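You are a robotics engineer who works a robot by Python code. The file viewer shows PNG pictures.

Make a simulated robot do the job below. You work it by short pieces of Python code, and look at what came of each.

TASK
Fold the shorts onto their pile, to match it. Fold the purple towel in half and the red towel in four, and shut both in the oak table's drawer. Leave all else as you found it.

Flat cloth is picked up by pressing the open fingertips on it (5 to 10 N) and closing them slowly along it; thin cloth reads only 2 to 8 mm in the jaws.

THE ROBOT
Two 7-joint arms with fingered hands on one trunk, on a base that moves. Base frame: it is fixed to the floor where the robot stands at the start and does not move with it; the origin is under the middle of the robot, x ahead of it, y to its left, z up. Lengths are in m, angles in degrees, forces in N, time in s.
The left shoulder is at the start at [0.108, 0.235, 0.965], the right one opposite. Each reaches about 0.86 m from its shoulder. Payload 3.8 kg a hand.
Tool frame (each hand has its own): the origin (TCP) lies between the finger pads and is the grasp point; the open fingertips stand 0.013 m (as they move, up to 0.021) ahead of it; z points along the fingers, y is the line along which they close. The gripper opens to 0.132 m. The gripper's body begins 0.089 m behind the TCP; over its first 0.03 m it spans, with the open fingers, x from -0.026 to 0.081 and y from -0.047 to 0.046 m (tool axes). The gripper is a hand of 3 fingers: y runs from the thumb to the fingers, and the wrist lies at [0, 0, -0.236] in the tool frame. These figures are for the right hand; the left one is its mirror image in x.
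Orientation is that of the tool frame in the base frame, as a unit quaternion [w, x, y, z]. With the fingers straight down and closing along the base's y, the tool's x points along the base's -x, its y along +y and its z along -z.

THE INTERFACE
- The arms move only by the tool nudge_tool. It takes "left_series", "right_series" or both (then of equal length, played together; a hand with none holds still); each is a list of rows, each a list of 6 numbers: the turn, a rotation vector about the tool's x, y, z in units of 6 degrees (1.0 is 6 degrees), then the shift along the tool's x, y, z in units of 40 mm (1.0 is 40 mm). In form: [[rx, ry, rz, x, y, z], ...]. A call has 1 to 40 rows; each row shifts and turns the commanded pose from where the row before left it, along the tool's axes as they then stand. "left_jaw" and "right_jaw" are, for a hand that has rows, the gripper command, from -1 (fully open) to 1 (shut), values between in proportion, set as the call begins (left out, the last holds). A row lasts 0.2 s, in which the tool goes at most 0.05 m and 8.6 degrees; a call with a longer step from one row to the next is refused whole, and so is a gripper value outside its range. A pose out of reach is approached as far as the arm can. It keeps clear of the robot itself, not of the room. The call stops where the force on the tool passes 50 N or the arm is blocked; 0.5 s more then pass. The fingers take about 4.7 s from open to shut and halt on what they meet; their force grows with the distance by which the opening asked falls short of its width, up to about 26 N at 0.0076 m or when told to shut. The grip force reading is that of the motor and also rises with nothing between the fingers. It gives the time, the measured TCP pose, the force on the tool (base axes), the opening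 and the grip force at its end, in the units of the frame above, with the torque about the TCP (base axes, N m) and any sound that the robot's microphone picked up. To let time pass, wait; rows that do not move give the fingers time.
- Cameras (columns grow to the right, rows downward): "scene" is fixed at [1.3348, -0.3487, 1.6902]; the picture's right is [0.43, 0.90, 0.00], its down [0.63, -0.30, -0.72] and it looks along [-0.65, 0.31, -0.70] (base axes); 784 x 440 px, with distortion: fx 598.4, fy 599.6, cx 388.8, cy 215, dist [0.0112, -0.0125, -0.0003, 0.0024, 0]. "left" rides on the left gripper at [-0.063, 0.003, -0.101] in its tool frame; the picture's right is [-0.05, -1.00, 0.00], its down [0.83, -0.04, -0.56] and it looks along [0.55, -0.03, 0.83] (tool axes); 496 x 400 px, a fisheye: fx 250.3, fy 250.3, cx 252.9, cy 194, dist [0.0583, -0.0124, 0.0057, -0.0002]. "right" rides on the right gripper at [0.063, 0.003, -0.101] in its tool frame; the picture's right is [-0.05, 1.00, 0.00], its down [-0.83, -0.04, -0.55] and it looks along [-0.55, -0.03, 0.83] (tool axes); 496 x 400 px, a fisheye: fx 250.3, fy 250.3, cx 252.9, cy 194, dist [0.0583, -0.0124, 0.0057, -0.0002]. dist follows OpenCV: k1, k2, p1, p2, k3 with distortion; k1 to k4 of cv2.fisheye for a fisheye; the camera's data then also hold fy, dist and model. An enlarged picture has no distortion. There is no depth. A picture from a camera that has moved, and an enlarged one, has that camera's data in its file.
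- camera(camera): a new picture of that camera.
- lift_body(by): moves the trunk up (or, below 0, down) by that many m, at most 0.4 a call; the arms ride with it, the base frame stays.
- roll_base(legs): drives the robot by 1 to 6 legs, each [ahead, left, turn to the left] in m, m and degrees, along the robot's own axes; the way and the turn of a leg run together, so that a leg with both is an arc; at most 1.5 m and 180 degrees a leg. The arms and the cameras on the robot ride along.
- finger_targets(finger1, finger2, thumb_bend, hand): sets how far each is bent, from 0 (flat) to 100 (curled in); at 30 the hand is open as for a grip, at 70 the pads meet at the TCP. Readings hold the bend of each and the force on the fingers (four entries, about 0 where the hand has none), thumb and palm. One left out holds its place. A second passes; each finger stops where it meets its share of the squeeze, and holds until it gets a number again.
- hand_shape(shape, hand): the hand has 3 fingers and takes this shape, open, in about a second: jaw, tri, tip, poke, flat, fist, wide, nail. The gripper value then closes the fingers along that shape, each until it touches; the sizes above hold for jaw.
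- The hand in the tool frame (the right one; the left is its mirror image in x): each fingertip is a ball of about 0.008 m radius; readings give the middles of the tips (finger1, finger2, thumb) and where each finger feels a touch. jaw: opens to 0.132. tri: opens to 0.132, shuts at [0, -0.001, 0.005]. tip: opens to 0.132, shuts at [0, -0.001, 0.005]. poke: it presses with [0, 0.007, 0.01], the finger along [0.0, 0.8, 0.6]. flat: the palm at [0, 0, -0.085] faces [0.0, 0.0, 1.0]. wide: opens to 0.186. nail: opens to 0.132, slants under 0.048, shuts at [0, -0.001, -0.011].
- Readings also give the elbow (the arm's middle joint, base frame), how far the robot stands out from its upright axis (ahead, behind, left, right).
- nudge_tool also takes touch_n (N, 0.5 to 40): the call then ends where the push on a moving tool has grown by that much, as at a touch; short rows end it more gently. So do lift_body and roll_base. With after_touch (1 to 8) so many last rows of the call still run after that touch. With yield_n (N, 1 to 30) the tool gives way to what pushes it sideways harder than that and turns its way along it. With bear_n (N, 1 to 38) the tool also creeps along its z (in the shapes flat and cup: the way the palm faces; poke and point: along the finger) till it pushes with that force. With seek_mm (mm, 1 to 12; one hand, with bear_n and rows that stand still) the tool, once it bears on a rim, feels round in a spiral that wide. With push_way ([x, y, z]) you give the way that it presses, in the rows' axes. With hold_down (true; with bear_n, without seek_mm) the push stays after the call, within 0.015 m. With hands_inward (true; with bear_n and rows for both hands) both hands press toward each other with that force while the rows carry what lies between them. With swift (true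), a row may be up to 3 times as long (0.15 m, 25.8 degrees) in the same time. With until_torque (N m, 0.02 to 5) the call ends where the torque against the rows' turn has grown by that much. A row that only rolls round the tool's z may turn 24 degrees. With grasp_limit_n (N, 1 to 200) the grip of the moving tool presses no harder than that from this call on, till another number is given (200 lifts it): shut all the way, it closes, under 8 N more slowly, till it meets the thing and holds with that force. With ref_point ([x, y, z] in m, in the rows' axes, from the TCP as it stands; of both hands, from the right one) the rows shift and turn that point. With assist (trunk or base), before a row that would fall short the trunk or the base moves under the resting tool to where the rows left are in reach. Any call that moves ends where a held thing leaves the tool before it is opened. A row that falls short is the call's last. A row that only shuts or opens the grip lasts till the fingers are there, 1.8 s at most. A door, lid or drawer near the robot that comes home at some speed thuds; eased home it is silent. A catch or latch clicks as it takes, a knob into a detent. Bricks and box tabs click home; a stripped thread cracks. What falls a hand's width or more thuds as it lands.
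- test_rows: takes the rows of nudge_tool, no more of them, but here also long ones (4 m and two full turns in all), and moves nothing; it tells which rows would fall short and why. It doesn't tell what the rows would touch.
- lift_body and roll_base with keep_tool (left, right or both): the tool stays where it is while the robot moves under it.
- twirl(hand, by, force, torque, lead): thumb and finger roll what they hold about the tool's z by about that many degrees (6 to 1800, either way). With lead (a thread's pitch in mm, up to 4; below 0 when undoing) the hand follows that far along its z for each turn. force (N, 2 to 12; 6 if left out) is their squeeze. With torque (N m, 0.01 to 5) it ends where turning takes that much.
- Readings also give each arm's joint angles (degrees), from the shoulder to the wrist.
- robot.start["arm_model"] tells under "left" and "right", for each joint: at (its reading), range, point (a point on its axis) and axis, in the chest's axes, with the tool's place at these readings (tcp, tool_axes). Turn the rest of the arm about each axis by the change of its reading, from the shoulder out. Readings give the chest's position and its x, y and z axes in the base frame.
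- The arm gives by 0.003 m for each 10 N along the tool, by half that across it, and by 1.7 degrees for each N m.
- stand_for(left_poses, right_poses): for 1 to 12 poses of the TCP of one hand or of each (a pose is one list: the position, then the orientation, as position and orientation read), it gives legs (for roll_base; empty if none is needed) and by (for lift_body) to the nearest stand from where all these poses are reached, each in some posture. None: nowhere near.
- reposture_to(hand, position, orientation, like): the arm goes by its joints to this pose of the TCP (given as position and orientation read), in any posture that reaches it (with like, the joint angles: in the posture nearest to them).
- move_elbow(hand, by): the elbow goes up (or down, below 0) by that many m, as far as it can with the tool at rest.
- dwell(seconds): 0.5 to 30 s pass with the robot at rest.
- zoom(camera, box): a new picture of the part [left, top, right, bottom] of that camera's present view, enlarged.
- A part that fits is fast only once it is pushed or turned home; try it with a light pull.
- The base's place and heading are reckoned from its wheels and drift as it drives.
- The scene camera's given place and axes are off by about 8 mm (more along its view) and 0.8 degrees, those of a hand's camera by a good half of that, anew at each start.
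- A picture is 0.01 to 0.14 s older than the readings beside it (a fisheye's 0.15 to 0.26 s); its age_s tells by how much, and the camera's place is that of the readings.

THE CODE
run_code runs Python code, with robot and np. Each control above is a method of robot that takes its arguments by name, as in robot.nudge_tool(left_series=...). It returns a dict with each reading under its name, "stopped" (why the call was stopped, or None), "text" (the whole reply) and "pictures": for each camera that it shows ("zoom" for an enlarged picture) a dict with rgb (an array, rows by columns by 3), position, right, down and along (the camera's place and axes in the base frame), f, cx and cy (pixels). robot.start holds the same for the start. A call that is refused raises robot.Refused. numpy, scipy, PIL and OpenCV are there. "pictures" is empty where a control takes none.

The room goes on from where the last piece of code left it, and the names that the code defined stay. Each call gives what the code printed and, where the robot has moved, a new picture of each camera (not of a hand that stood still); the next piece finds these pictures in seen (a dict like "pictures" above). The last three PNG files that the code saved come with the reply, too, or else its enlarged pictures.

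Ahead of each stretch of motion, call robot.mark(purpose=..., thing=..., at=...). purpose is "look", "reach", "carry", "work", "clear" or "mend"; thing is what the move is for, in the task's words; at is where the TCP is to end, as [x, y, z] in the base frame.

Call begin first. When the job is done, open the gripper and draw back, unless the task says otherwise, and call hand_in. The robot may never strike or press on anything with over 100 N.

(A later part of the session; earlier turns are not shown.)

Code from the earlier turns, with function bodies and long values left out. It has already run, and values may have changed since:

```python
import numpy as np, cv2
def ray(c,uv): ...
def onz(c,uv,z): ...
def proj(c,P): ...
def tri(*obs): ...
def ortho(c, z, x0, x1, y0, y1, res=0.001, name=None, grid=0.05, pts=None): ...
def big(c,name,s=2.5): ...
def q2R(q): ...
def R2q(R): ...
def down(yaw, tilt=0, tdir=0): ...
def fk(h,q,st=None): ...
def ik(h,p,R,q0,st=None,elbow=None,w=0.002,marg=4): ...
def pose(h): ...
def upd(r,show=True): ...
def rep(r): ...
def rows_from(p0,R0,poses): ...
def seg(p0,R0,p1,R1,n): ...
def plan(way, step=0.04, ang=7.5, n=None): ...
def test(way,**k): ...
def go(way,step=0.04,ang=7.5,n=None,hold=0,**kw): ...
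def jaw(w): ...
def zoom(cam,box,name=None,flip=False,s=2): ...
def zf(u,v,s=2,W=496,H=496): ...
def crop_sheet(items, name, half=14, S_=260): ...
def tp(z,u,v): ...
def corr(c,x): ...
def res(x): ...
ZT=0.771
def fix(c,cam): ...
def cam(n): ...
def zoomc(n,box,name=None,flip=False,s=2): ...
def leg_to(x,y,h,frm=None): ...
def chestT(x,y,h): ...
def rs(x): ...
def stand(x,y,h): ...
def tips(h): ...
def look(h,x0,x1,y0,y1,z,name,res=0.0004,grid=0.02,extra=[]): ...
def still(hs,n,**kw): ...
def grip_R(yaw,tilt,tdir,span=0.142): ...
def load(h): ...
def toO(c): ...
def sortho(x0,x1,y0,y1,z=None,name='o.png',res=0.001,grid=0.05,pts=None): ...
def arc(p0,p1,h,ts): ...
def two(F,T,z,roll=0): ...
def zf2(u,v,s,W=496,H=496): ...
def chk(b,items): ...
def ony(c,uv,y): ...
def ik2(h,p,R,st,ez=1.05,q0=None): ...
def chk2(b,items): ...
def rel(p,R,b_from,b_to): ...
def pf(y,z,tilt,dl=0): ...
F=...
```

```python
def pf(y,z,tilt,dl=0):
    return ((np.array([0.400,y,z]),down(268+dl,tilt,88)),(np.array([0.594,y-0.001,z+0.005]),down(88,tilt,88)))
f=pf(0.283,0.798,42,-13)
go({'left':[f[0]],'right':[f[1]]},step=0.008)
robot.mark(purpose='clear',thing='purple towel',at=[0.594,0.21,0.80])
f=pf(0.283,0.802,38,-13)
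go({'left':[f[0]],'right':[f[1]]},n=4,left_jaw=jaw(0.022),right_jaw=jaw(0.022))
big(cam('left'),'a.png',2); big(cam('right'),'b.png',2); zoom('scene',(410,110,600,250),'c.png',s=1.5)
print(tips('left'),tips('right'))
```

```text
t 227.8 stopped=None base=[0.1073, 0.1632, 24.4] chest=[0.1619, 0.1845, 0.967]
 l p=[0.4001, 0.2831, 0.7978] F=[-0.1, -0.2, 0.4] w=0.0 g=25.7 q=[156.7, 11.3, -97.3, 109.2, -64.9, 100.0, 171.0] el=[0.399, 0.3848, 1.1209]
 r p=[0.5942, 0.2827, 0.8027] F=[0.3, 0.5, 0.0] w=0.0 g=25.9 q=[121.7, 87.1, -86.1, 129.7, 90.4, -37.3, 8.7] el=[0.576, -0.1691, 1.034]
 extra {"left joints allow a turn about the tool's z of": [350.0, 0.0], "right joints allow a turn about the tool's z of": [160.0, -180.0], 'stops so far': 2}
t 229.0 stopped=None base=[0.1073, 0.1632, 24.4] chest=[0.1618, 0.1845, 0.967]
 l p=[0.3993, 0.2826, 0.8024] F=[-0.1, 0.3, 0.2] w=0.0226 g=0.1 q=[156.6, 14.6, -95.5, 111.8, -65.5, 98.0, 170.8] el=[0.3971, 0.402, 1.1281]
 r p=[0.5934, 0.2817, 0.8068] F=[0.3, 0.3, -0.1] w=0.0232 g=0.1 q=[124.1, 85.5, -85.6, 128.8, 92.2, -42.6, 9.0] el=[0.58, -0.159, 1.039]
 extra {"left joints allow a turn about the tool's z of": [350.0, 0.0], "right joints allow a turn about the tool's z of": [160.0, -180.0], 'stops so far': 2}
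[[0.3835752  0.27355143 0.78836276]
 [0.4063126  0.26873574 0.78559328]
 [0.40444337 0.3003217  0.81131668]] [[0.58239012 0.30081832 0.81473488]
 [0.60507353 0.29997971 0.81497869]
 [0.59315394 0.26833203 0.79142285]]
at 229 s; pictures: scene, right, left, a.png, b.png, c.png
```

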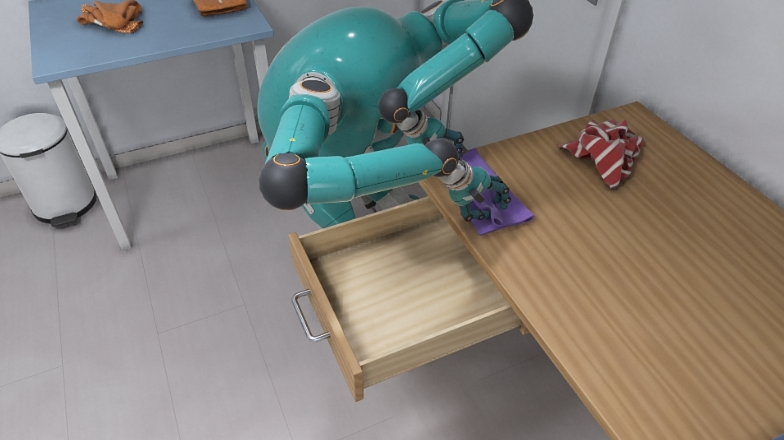

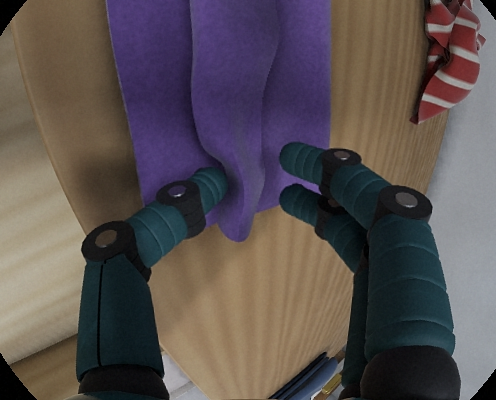

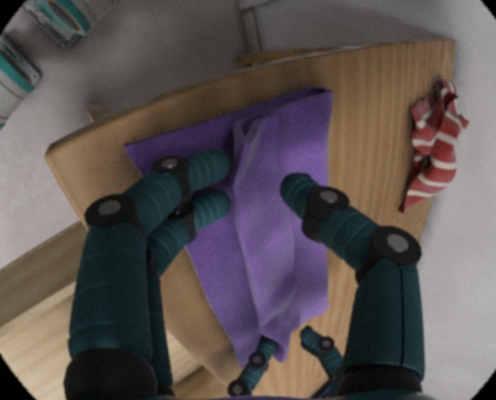

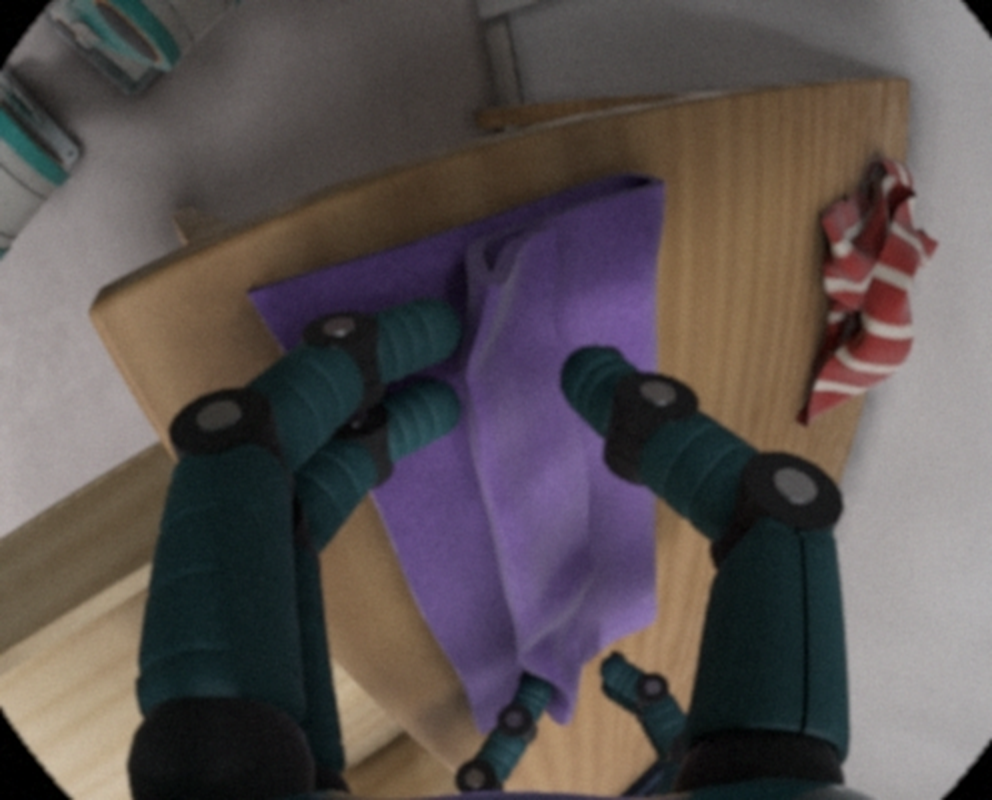

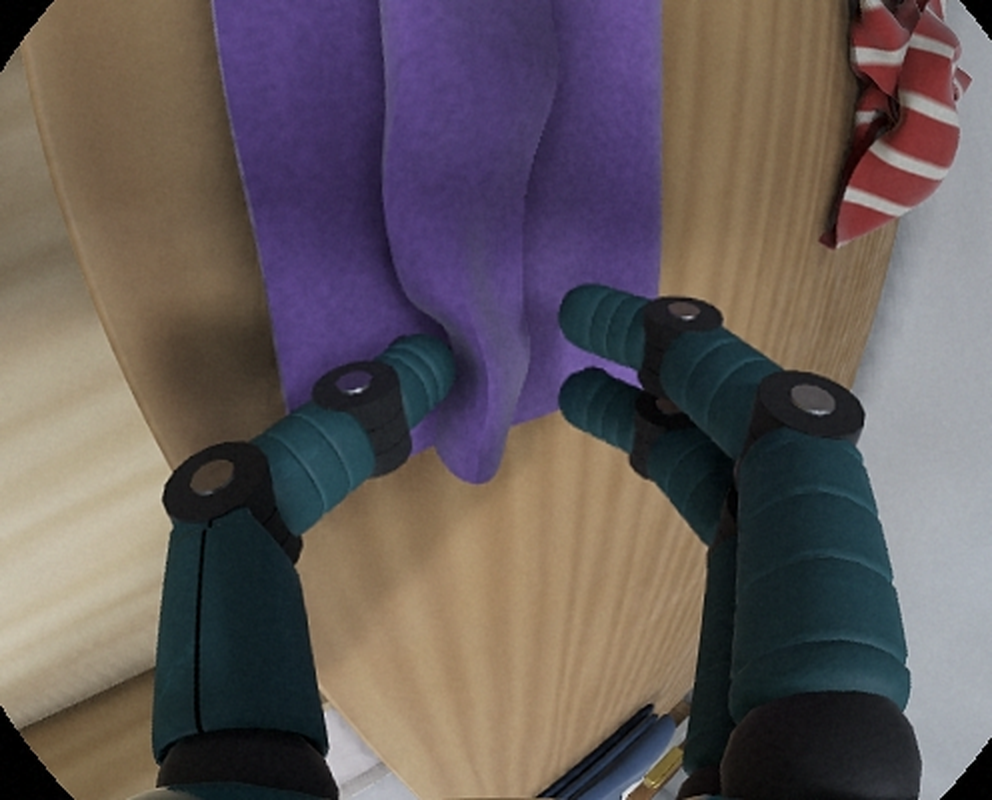

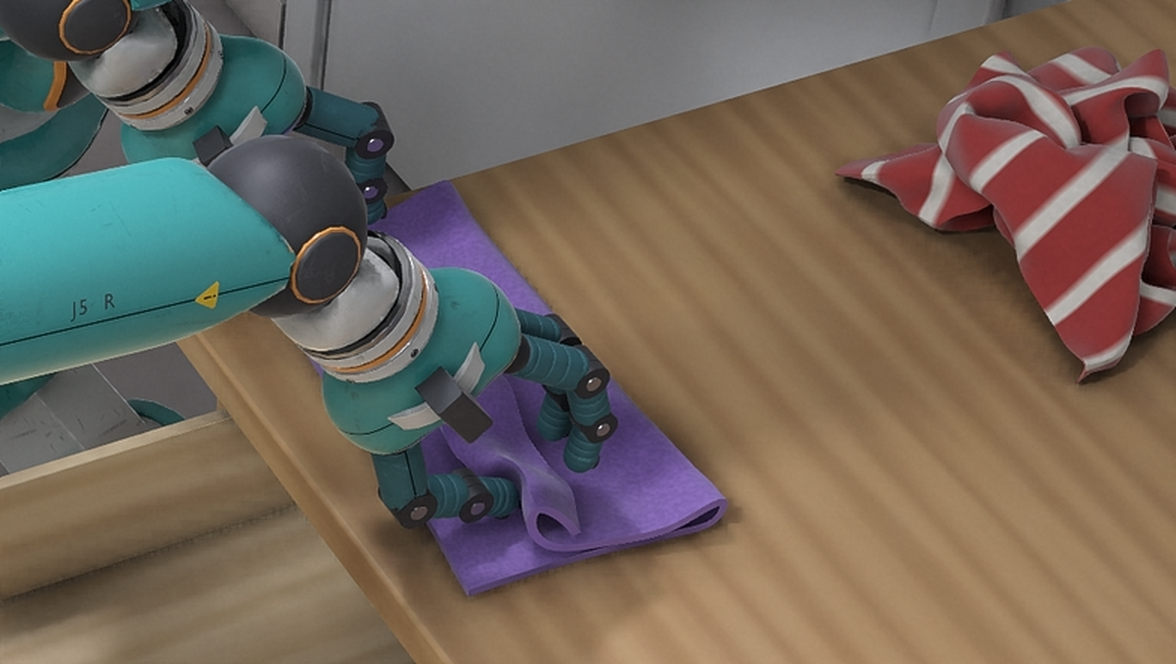

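```python
look('left',0.33,0.52,0.20,0.40,ZT+0.012,'a.png',res=0.0003,grid=0.02,extra=tips('left'))
look('right',0.50,0.68,0.20,0.40,ZT+0.018,'b.png',res=0.0003,grid=0.02,extra=tips('right'))
def sw(y,dz=0,tilt=3,dl=-13,lx=0):
    return ((np.array([0.402+lx,y,0.7915+dz]),down(268+dl,tilt,88)),(np.array([0.594,y+0.002,0.7975+dz]),down(88,tilt,88)))
Sx=[sw(0.298,0.008,15),sw(0.298),sw(0.24,0,3,-20),sw(0.195,0,3,-28)]
t=test({'left':[f[0] for f in Sx],'right':[f[1] for f in Sx]},step=0.012)
```

```text
every row is in reach
left fingertips at the last pose, as now bent (base frame): [[0.383, 0.185, 0.786], [0.403, 0.173, 0.785], [0.412, 0.213, 0.788]]
right fingertips at the last pose, as now bent (base frame): [[0.583, 0.218, 0.794], [0.607, 0.217, 0.794], [0.594, 0.178, 0.793]]
at 229 s; pictures: scene, a.png, b.png
```

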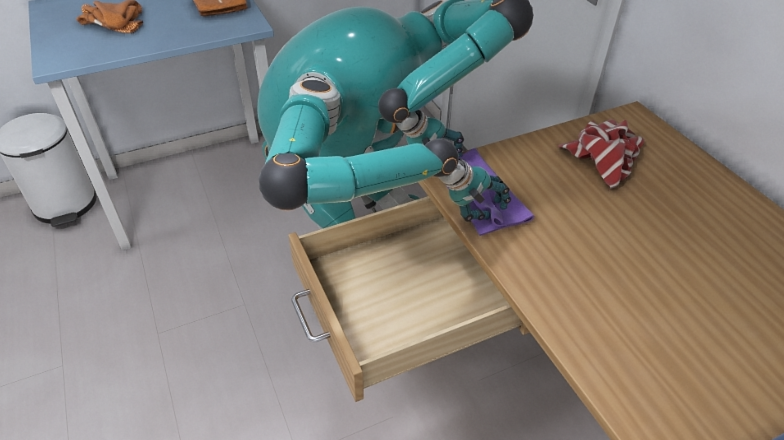

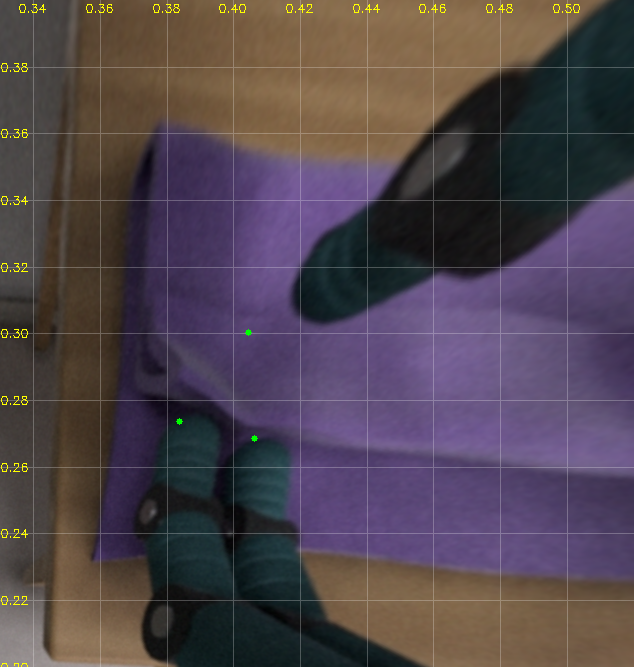

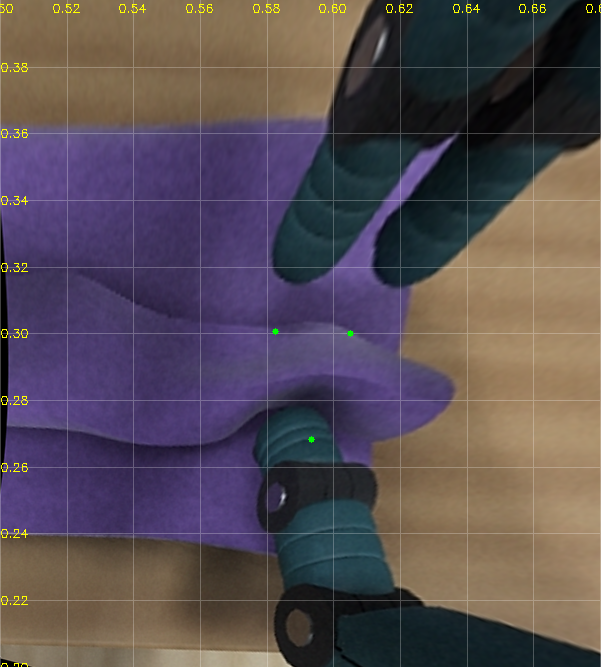

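```python
def sw(y,dz=0,tilt=3,dl=-13,lx=0):
    return ((np.array([0.412+lx,y,0.7915+dz]),down(268+dl,tilt,88)),(np.array([0.578,y+0.001,0.7975+dz]),down(88,tilt,88)))
Sx=[sw(0.296,0.009,15),sw(0.298),sw(0.24,0,3,-18),sw(0.195,0.002,3,-22)]
robot.mark(purpose='work',thing='purple towel',at=[0.578,0.196,0.80])
way={'left':[f[0] for f in Sx],'right':[f[1] for f in Sx]}
t=test(way,step=0.011)
if 'every row' in t['text']:
    go(way,step=0.011,left_jaw=jaw(0.042),right_jaw=jaw(0.042))
    big(cam('left'),'a.png',2); big(cam('right'),'b.png',2); zoom('scene',(410,110,600,250),'c.png',s=1.5)
```

```text
every row is in reach
left fingertips at the last pose, as now bent (base frame): [[0.394, 0.183, 0.788], [0.416, 0.174, 0.787], [0.421, 0.214, 0.791]]
right fingertips at the last pose, as now bent (base frame): [[0.567, 0.217, 0.796], [0.591, 0.216, 0.796], [0.577, 0.177, 0.795]]
t 232.9 stopped=None base=[0.1073, 0.1632, 24.4] chest=[0.1619, 0.1845, 0.967]
 l p=[0.4129, 0.1958, 0.7929] F=[0.0, -0.1, 0.4] w=0.0416 g=0.1 q=[147.2, 25.0, -85.0, 114.8, -72.0, 77.8, 160.0] el=[0.404, 0.4739, 1.0989]
 r p=[0.5778, 0.1959, 0.7996] F=[-0.5, 0.3, -0.4] w=0.0424 g=0.0 q=[136.9, 77.5, -91.2, 124.3, 104.8, -78.3, 10.2] el=[0.5911, -0.1119, 1.0738]
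 extra {"left joints allow a turn about the tool's z of": [330.0, -20.0], "right joints allow a turn about the tool's z of": [160.0, -180.0], 'stops so far': 2}
at 233 s; pictures: scene, right, left, a.png, b.png, c.png
```

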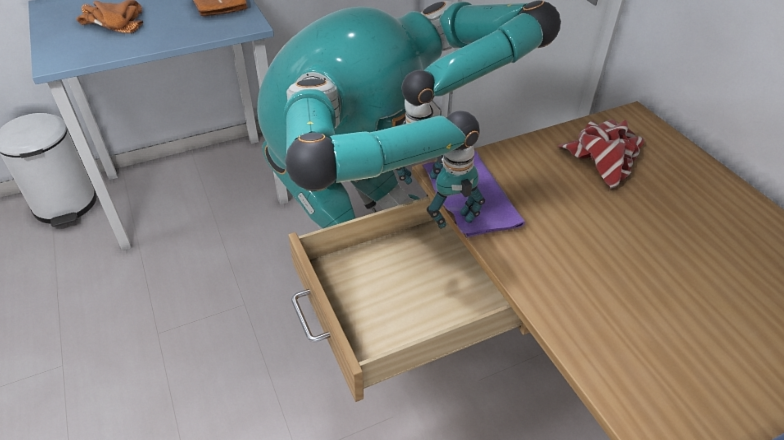

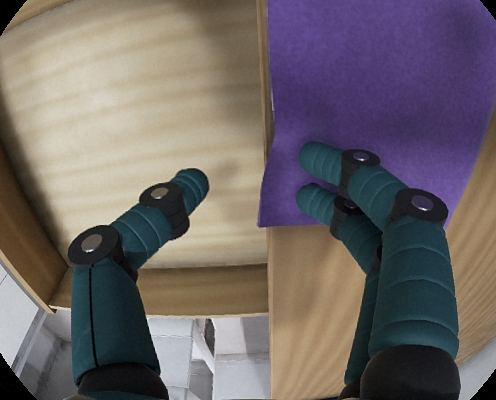

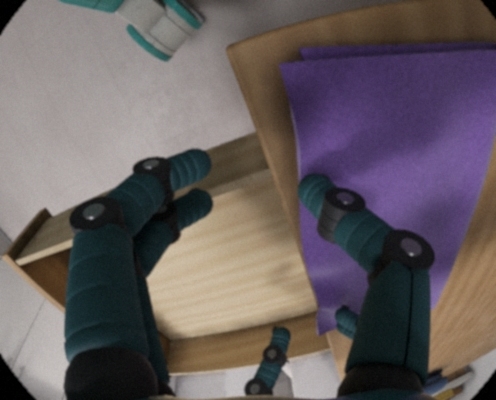

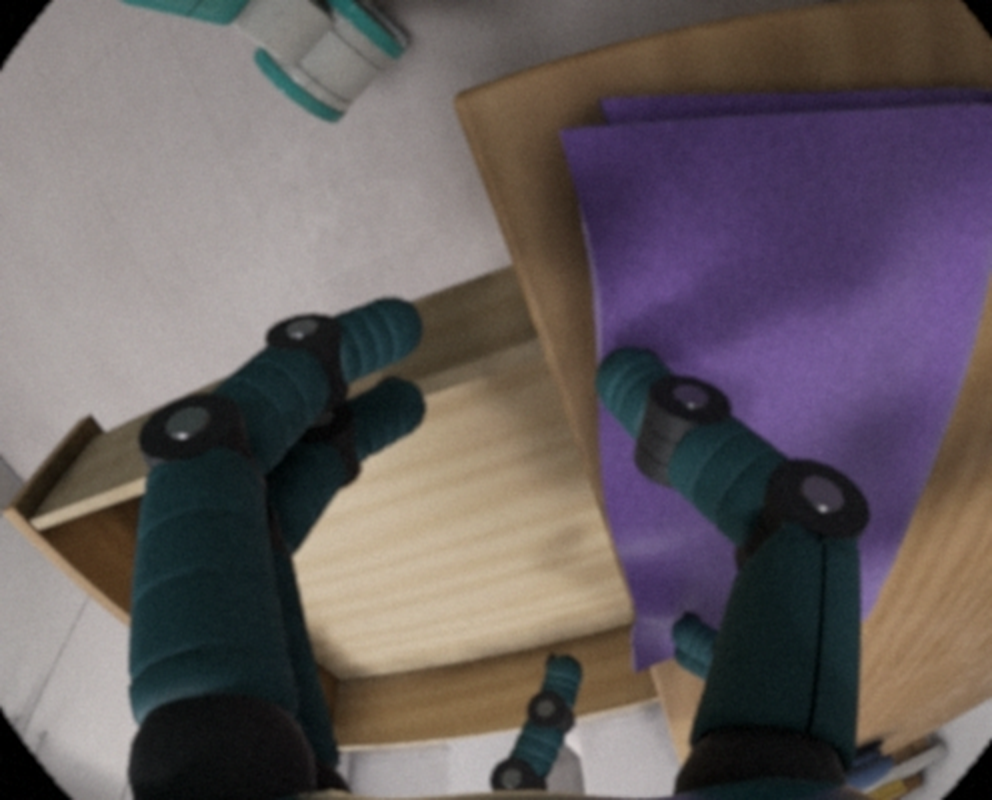

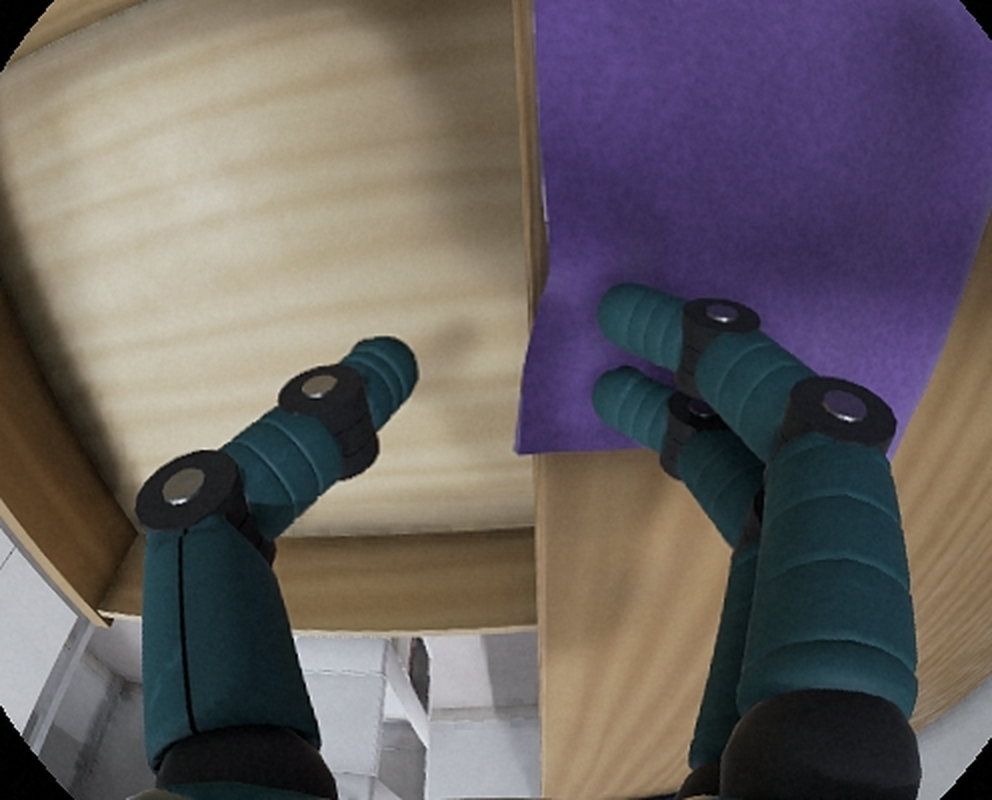

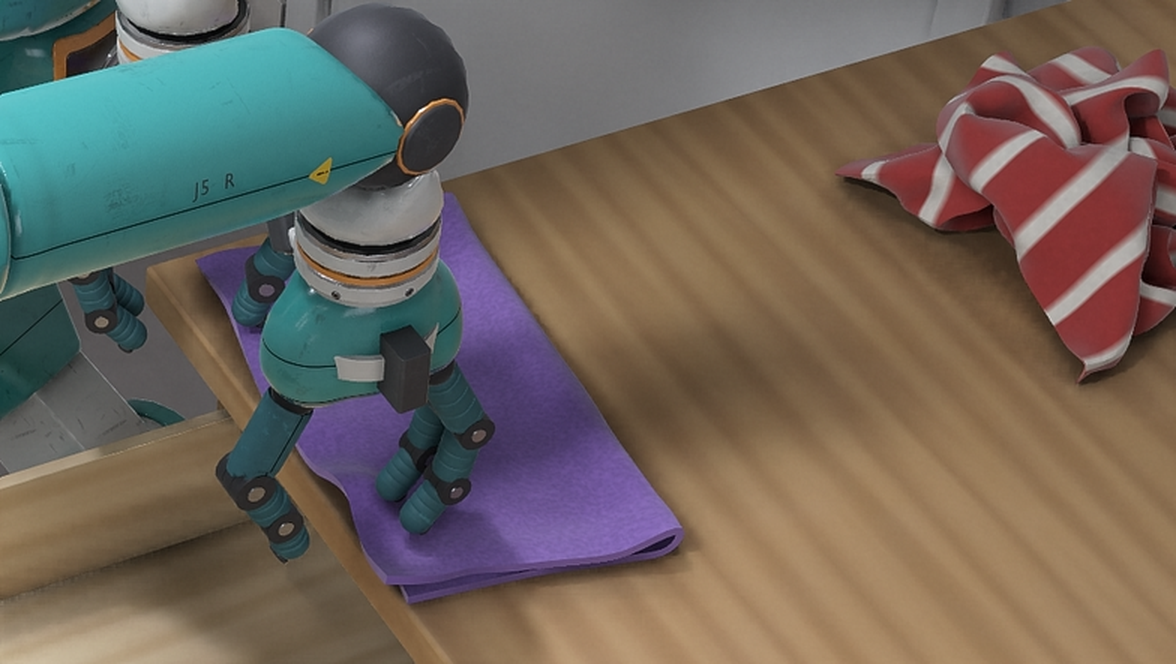

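```python
look('left',0.33,0.52,0.17,0.40,ZT+0.007,'a.png',res=0.0003,grid=0.02,extra=tips('left'))
zoom('scene',(455,205,540,250),'b.png',s=1.5)
sortho(0.33,0.68,0.16,0.42,ZT+0.008,'c.png',res=0.0004,grid=0.02);
```

```text
at 233 s; pictures: a.png, b.png, c.png
```

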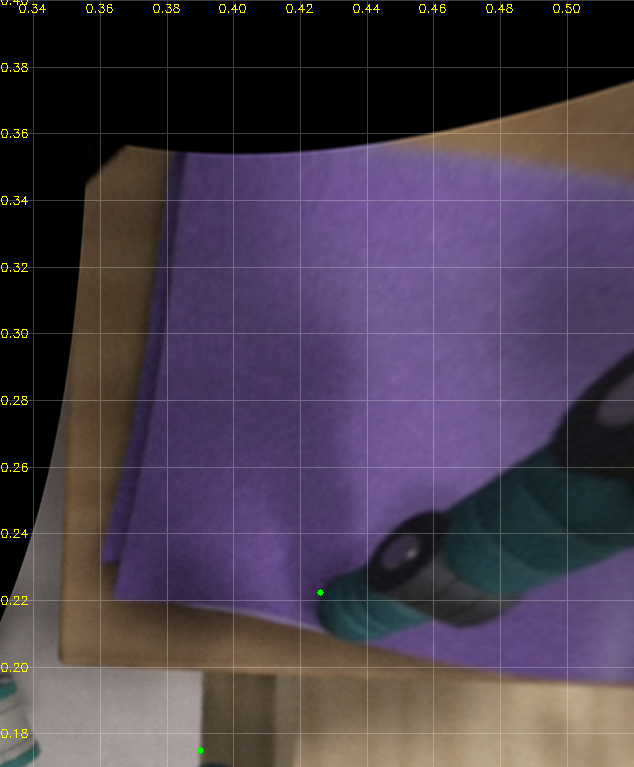

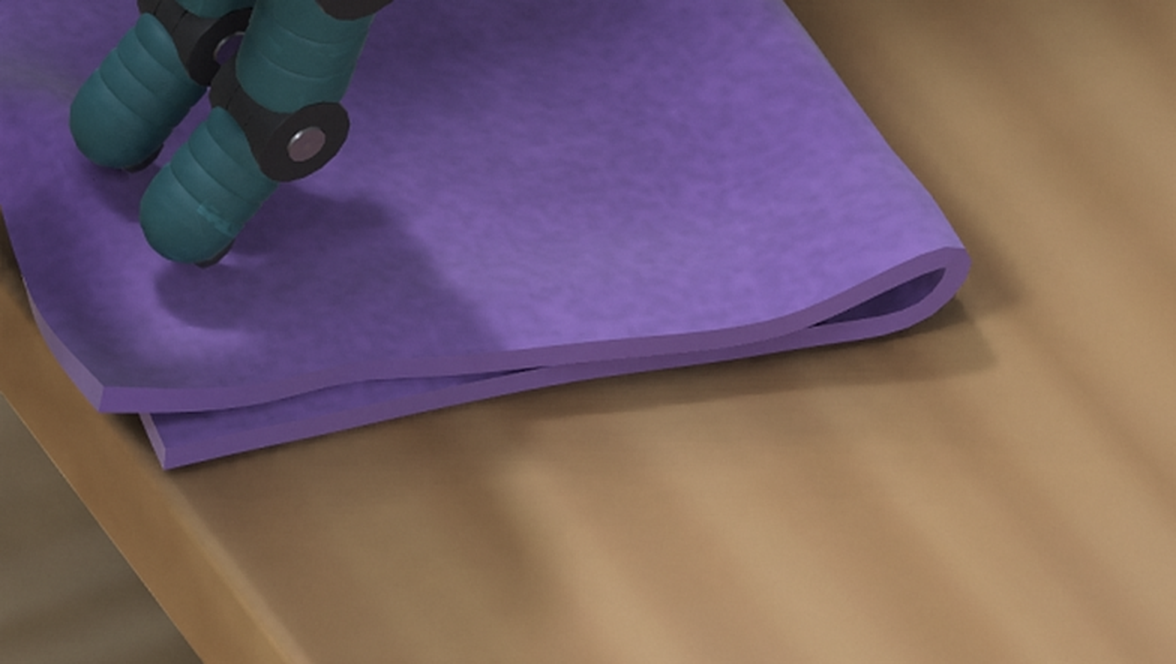

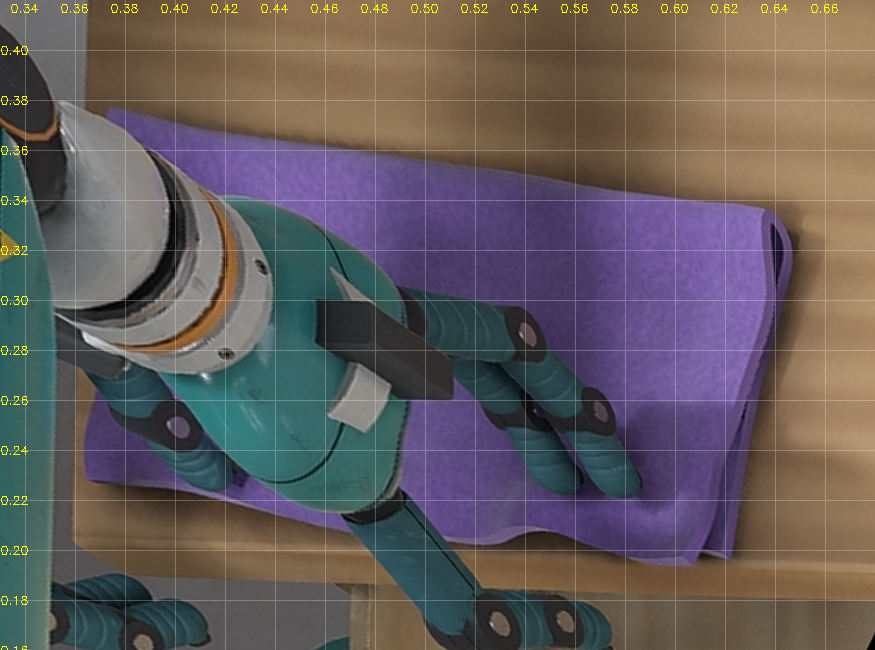

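```python
cl=cam('left'); cr=cam('right'); cs=toO(cam('scene'))
print('floor front right',tri((cr,(141/2,535/2)),(cl,(338/2,681/2))))
zs=toO(zoomc('scene',(280,180,540,410),'a.png',s=1.6))
zoom('left',(0,180,200,380),'b.png',s=1.6)
print(zs['rgb'].shape)
for zf_ in (0.645,0.655,0.665):
    print(zf_,onz(cr,[(141/2,535/2),(530/2,528/2),(10/2,75/2),(160/2,3/2)],zf_).round(3).tolist(), onz(cl,[(338/2,681/2),(540/2,342/2),(420/2,395/2)],zf_).round(3).tolist())
print('rim',onz(cr,[(104/2,613/2),(535/2,632/2)],0.735).round(3))
```

```text
floor front right (array([ 0.781 , -0.1439,  0.6643]), [0.0098, 0.0098])
(443, 784, 3)
0.645 [[0.797, -0.154, 0.645], [0.805, 0.2, 0.645], [0.424, -0.076, 0.645], [0.425, 0.041, 0.645]] [[0.829, -0.192, 0.645], [0.488, 0.185, 0.645], [0.494, 0.105, 0.645]]
0.655 [[0.785, -0.14, 0.655], [0.793, 0.2, 0.655], [0.427, -0.066, 0.655], [0.429, 0.047, 0.655]] [[0.81, -0.176, 0.655], [0.482, 0.186, 0.655], [0.488, 0.11, 0.655]]
0.665 [[0.774, -0.127, 0.665], [0.782, 0.2, 0.665], [0.431, -0.055, 0.665], [0.432, 0.053, 0.665]] [[0.791, -0.161, 0.665], [0.477, 0.187, 0.665], [0.482, 0.114, 0.665]]
rim [[ 0.792 -0.141  0.735]
 [ 0.806  0.197  0.735]]
at 233 s; pictures: a.png, b.png
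```

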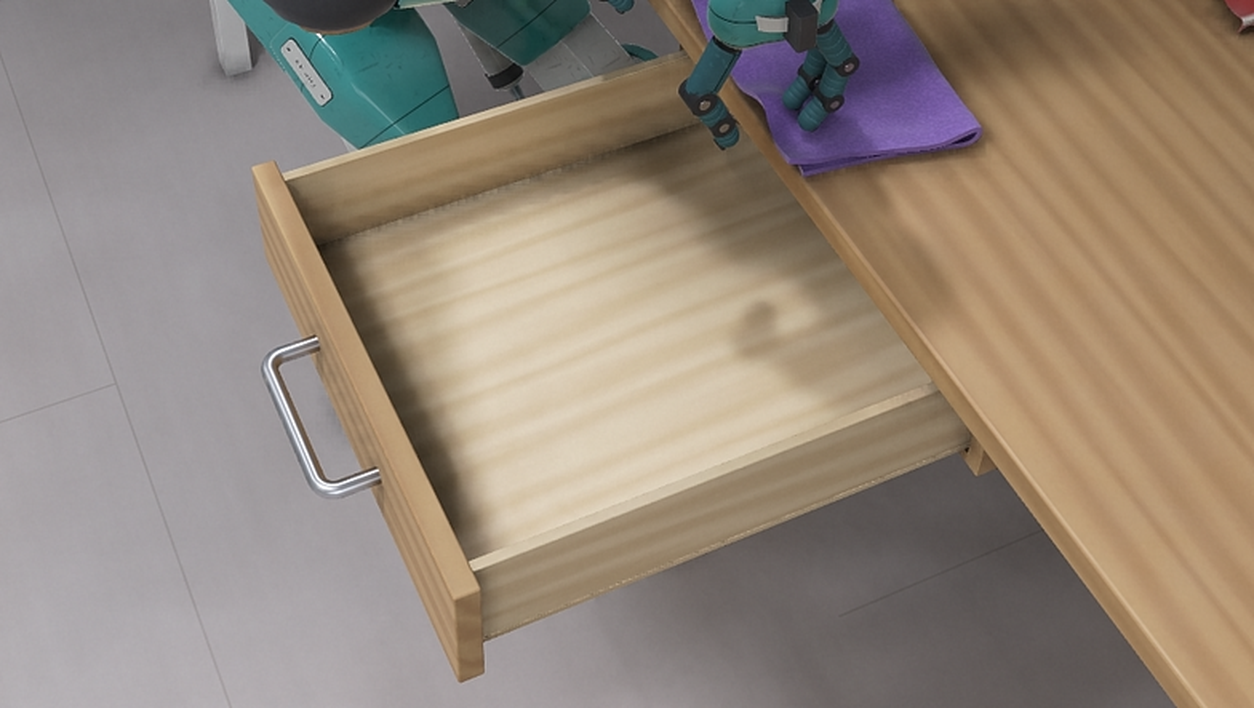

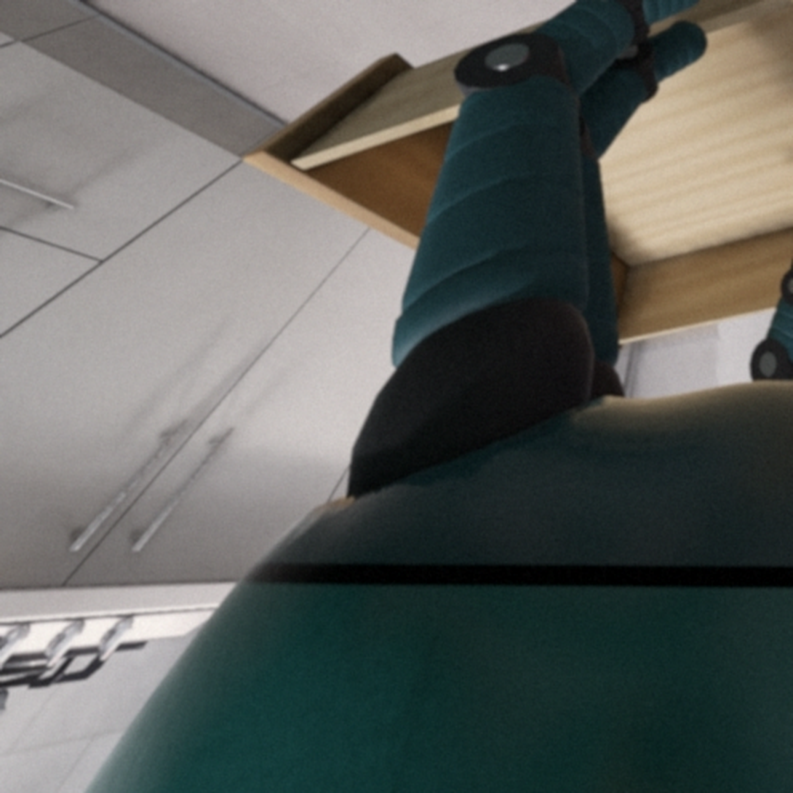

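```python
f=lambda u,v:((u+.5)/1.6-.5,(v+.5)/1.6-.5)
def onx(c,uv,x):
    d=ray(c,uv); o=np.array(c['position']); t=(x-o[0])/d[:,0]; return (o+d*t[:,None]).round(3)
for zr in (0.725,0.735):
    a=onz(zs,[f(287,181),f(688,58),f(470,563),f(930,383),f(473,571)],zr).round(3); print(zr,a.tolist())
    print('  floor',onx(zs,[f(320,247)],a[0,0]),onx(zs,[f(700,122)],a[1,0]),'outer bottom',onx(zs,[f(484,638)],a[4,0]))
print('front top',onz(zs,[f(252,166),f(274,162),f(458,596),f(480,590)],0.743).round(3).tolist())
print('handle',[onz(zs,[f(318,343),f(270,362),f(328,490),f(380,475)],zz).round(3).tolist() for zz in (0.69,0.70)])
look('right',0.50,0.70,0.16,0.38,ZT+0.014,'b.png',res=0.0003,grid=0.02,extra=tips('right'));
```

```text
0.725 [[0.418, -0.113, 0.725], [0.429, 0.216, 0.725], [0.77, -0.125, 0.725], [0.778, 0.204, 0.725], [0.775, -0.125, 0.725]]
  floor [[ 0.418 -0.094  0.645]] [[0.429 0.232 0.649]] outer bottom [[ 0.775 -0.12   0.643]]
0.735 [[0.427, -0.115, 0.735], [0.438, 0.21, 0.735], [0.776, -0.127, 0.735], [0.784, 0.198, 0.735], [0.781, -0.128, 0.735]]
  floor [[ 0.427 -0.097  0.655]] [[0.438 0.226 0.659]] outer bottom [[ 0.781 -0.122  0.655]]
front top [[0.41, -0.135, 0.743], [0.413, -0.119, 0.743], [0.797, -0.144, 0.743], [0.8, -0.131, 0.743]]
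handle [[[0.541, -0.139, 0.69], [0.543, -0.175, 0.69], [0.659, -0.177, 0.69], [0.663, -0.142, 0.69]], [[0.549, -0.141, 0.7], [0.551, -0.176, 0.7], [0.665, -0.178, 0.7], [0.669, -0.144, 0.7]]]
at 233 s; pictures: b.png
```

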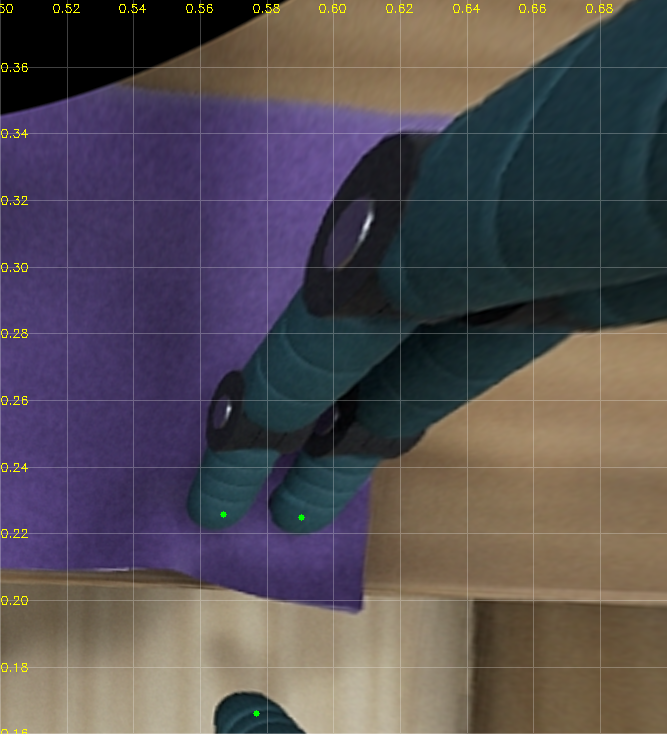

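```python
pr,Rr,wr=two(np.array([0.641,0.2695]),np.array([0.5705,0.279]),0.803,-2.5)
print(pr,wr)
way={'left':[(np.array([0.415,0.205,0.83]),down(245)),(np.array([0.425,0.40,0.925]),down(240)),(np.array([0.43,0.46,0.93]),down(240))],
     'right':[(np.array([0.582,0.205,0.822]),down(75)),(pr+[0,-0.003,0.022],down(0)),(pr,Rr)]}
t=test(way,step=0.03)
carry=[(np.array([0.59,0.275,0.85]),down(-6)),(np.array([0.53,0.25,0.97]),down(-4,5,180)),(np.array([0.50,0.10,1.0]),down(-2,15,180)),(np.array([0.50,-0.04,0.92]),down(-2,20,180)),(np.array([0.51,-0.04,0.86]),down(-2,20,180)),(np.array([0.60,-0.04,0.745]),down(-2,15,180)),(np.array([0.685,-0.04,0.68]),down(-2,5,180))]
t2=test({'right':way['right']+carry},step=0.05)
if 'every row' in t['text']:
    robot.mark(purpose='reach',thing='purple towel',at=pr.tolist())
    go(way,step=0.03,right_jaw=jaw(wr))
    look('right',0.52,0.70,0.17,0.37,ZT+0.016,'a.png',res=0.0003,grid=0.02,extra=tips('right'))
    sortho(0.33,0.72,0.16,0.42,ZT+0.008,'c.png',res=0.0004,grid=0.02)
```

```text
[0.60575 0.27425 0.803  ] 0.05463719139803033
every row is in reach
left fingertips at the last pose, as now bent (base frame): [[0.405, 0.441, 0.925], [0.426, 0.429, 0.925], [0.445, 0.486, 0.926]]
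right fingertips at the last pose, as now bent (base frame): [[0.636, 0.283, 0.797], [0.633, 0.259, 0.797], [0.576, 0.279, 0.801]]
every row is in reach
right fingertips at the last pose, as now bent (base frame): [[0.714, -0.029, 0.672], [0.713, -0.053, 0.672], [0.655, -0.038, 0.678]]
t 236.4 stopped=None base=[0.1073, 0.1632, 24.4] chest=[0.1619, 0.1845, 0.9665]
 l p=[0.4299, 0.4606, 0.93] F=[-0.5, 0.2, 0.4] w=0.0416 g=0.0 q=[143.0, 73.2, -73.3, 116.8, -60.2, 99.3, 114.3] el=[0.2399, 0.6831, 1.1043]
 r p=[0.6062, 0.2744, 0.8034] F=[0.0, 0.2, -0.4] w=0.054 g=0.1 q=[144.2, 61.0, -100.9, 104.2, 112.9, -76.2, 99.3] el=[0.599, -0.02, 1.0979]
 extra {"left joints allow a turn about the tool's z of": [290.0, -60.0], "right joints allow a turn about the tool's z of": [90.0, -270.0], 'stops so far': 2}
at 236 s; pictures: scene, right, left, a.png, c.png
```

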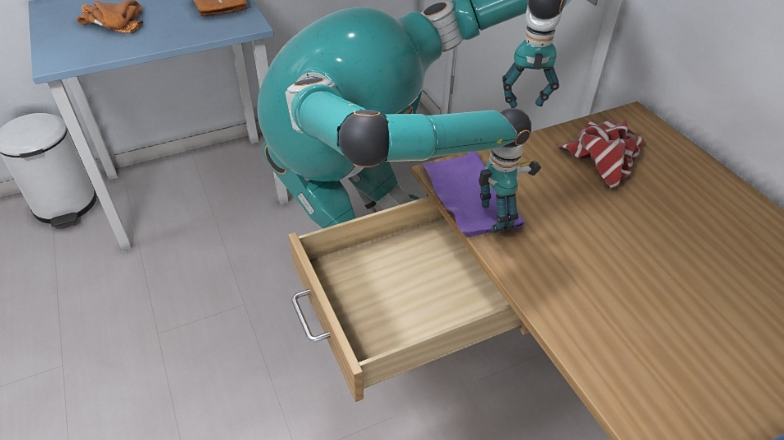

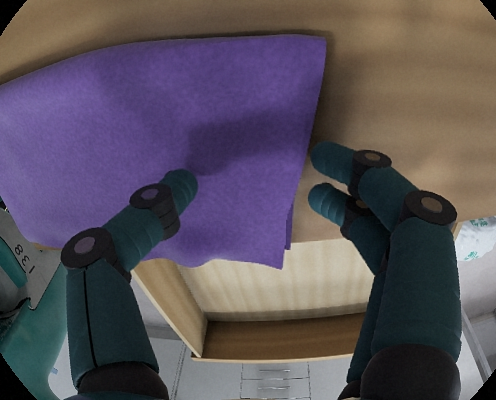

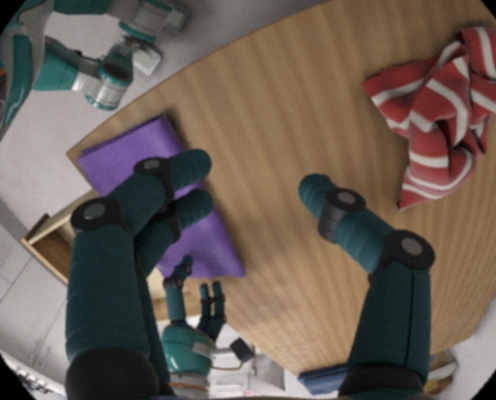

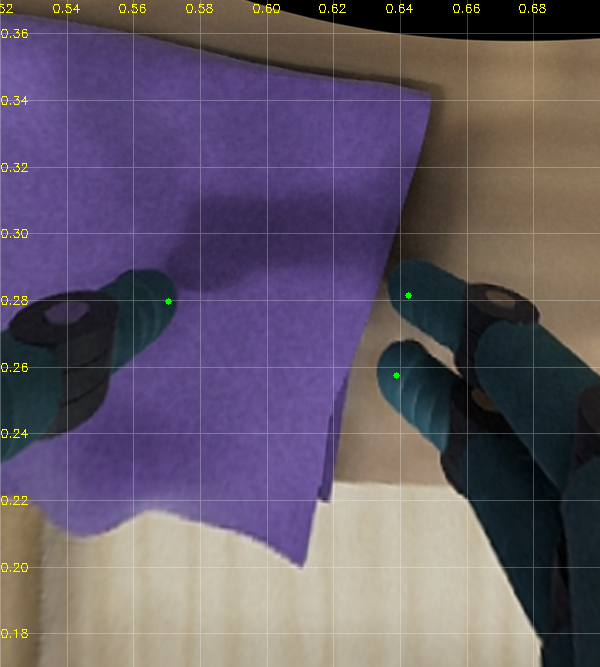

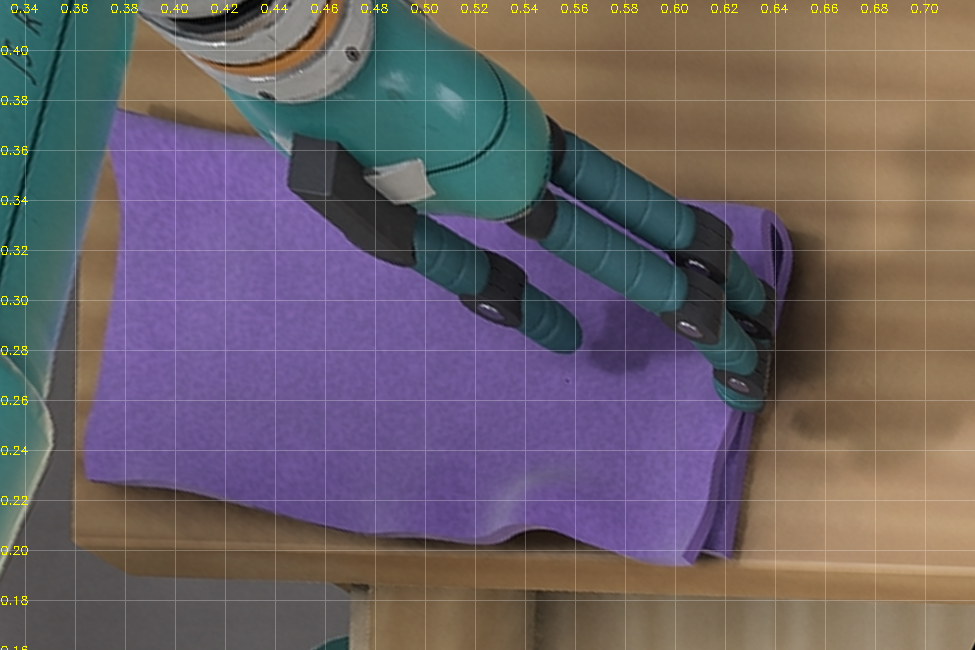

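```python
Rr=down(-11,-2.5,-11); p=np.array([0.615,0.272,0.795])
go({'right':[(p,Rr)]},n=2,hold=5,bear_n=7)
print(load('right'))
robot.mark(purpose='reach',thing='purple towel',at=[0.592,0.276,0.79])
a=pose('right')[0]; d=np.array([np.cos(np.radians(-11)),np.sin(np.radians(-11)),0])
ld=load('right')['y']
Rr=down(-11,-2.5+(1.2 if ld is not None and ld>0.02 else 0),-11)
go({'right':[(a-0.003*d-[0,0,0.001],Rr),(a-0.023*d-[0,0,0.001],Rr)]},n=[1,9],hold=3,bear_n=7,right_jaw=1)
big(cam('right'),'b.png',2); zoom('scene',(430,160,560,250),'c.png',s=1.5)
```

```text
t 237.9 stopped=None base=[0.1073, 0.1632, 24.4] chest=[0.1615, 0.1843, 0.9665]
 l p=[0.4296, 0.4602, 0.9305] F=[-0.2, -0.1, 0.3] w=0.0416 g=0.0 q=[143.1, 73.1, -73.3, 116.8, -60.3, 99.4, 114.4] el=[0.24, 0.6819, 1.1041]
 r p=[0.6145, 0.2725, 0.7892] F=[-1.0, -1.2, 7.6] w=0.0547 g=0.1 q=[142.4, 61.2, -101.5, 103.5, 111.7, -74.7, 101.4] el=[0.6019, -0.0218, 1.0901]
 extra {'left_mean force': [-0.21, -0.1, 0.2], 'right_mean force': [-0.69, -0.75, 6.96], 'right_touch': [[0.0102, 0.035, 0.014], [-0.0126, 0.0347, 0.0151], None], "right joints allow a turn about the tool's z of": [90.0, -270.0], 'stops so far': 2}
{'F': array([-1.3, -1.1, -7.6]), 'T': array([-0.06, -0.02,  0.03]), 'y': 0.009, 'tips': [[0.6509, 0.2776, 0.7829], [0.6459, 0.2539, 0.7821], [0.5779, 0.2796, 0.7866]]}
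t 241.0 stopped=None base=[0.1072, 0.1632, 24.4] chest=[0.1617, 0.1844, 0.9665]
 l p=[0.4298, 0.4603, 0.9305] F=[0.0, 0.1, -0.2] w=0.0416 g=0.0 q=[143.1, 73.2, -73.3, 116.8, -60.2, 99.4, 114.4] el=[0.24, 0.6819, 1.1041]
 r p=[0.5929, 0.2769, 0.7899] F=[0.9, -0.1, 5.5] w=0.0051 g=26.3 q=[143.1, 60.3, -100.9, 106.5, 111.7, -74.4, 105.4] el=[0.6009, -0.016, 1.093]
 extra {'left_mean force': [-0.15, -0.06, 0.2], 'right_mean force': [1.85, -0.27, 6.82], "right joints allow a turn about the tool's z of": [70.0, -280.0], 'stops so far': 2}
at 241 s; pictures: scene, right, b.png, c.png
```

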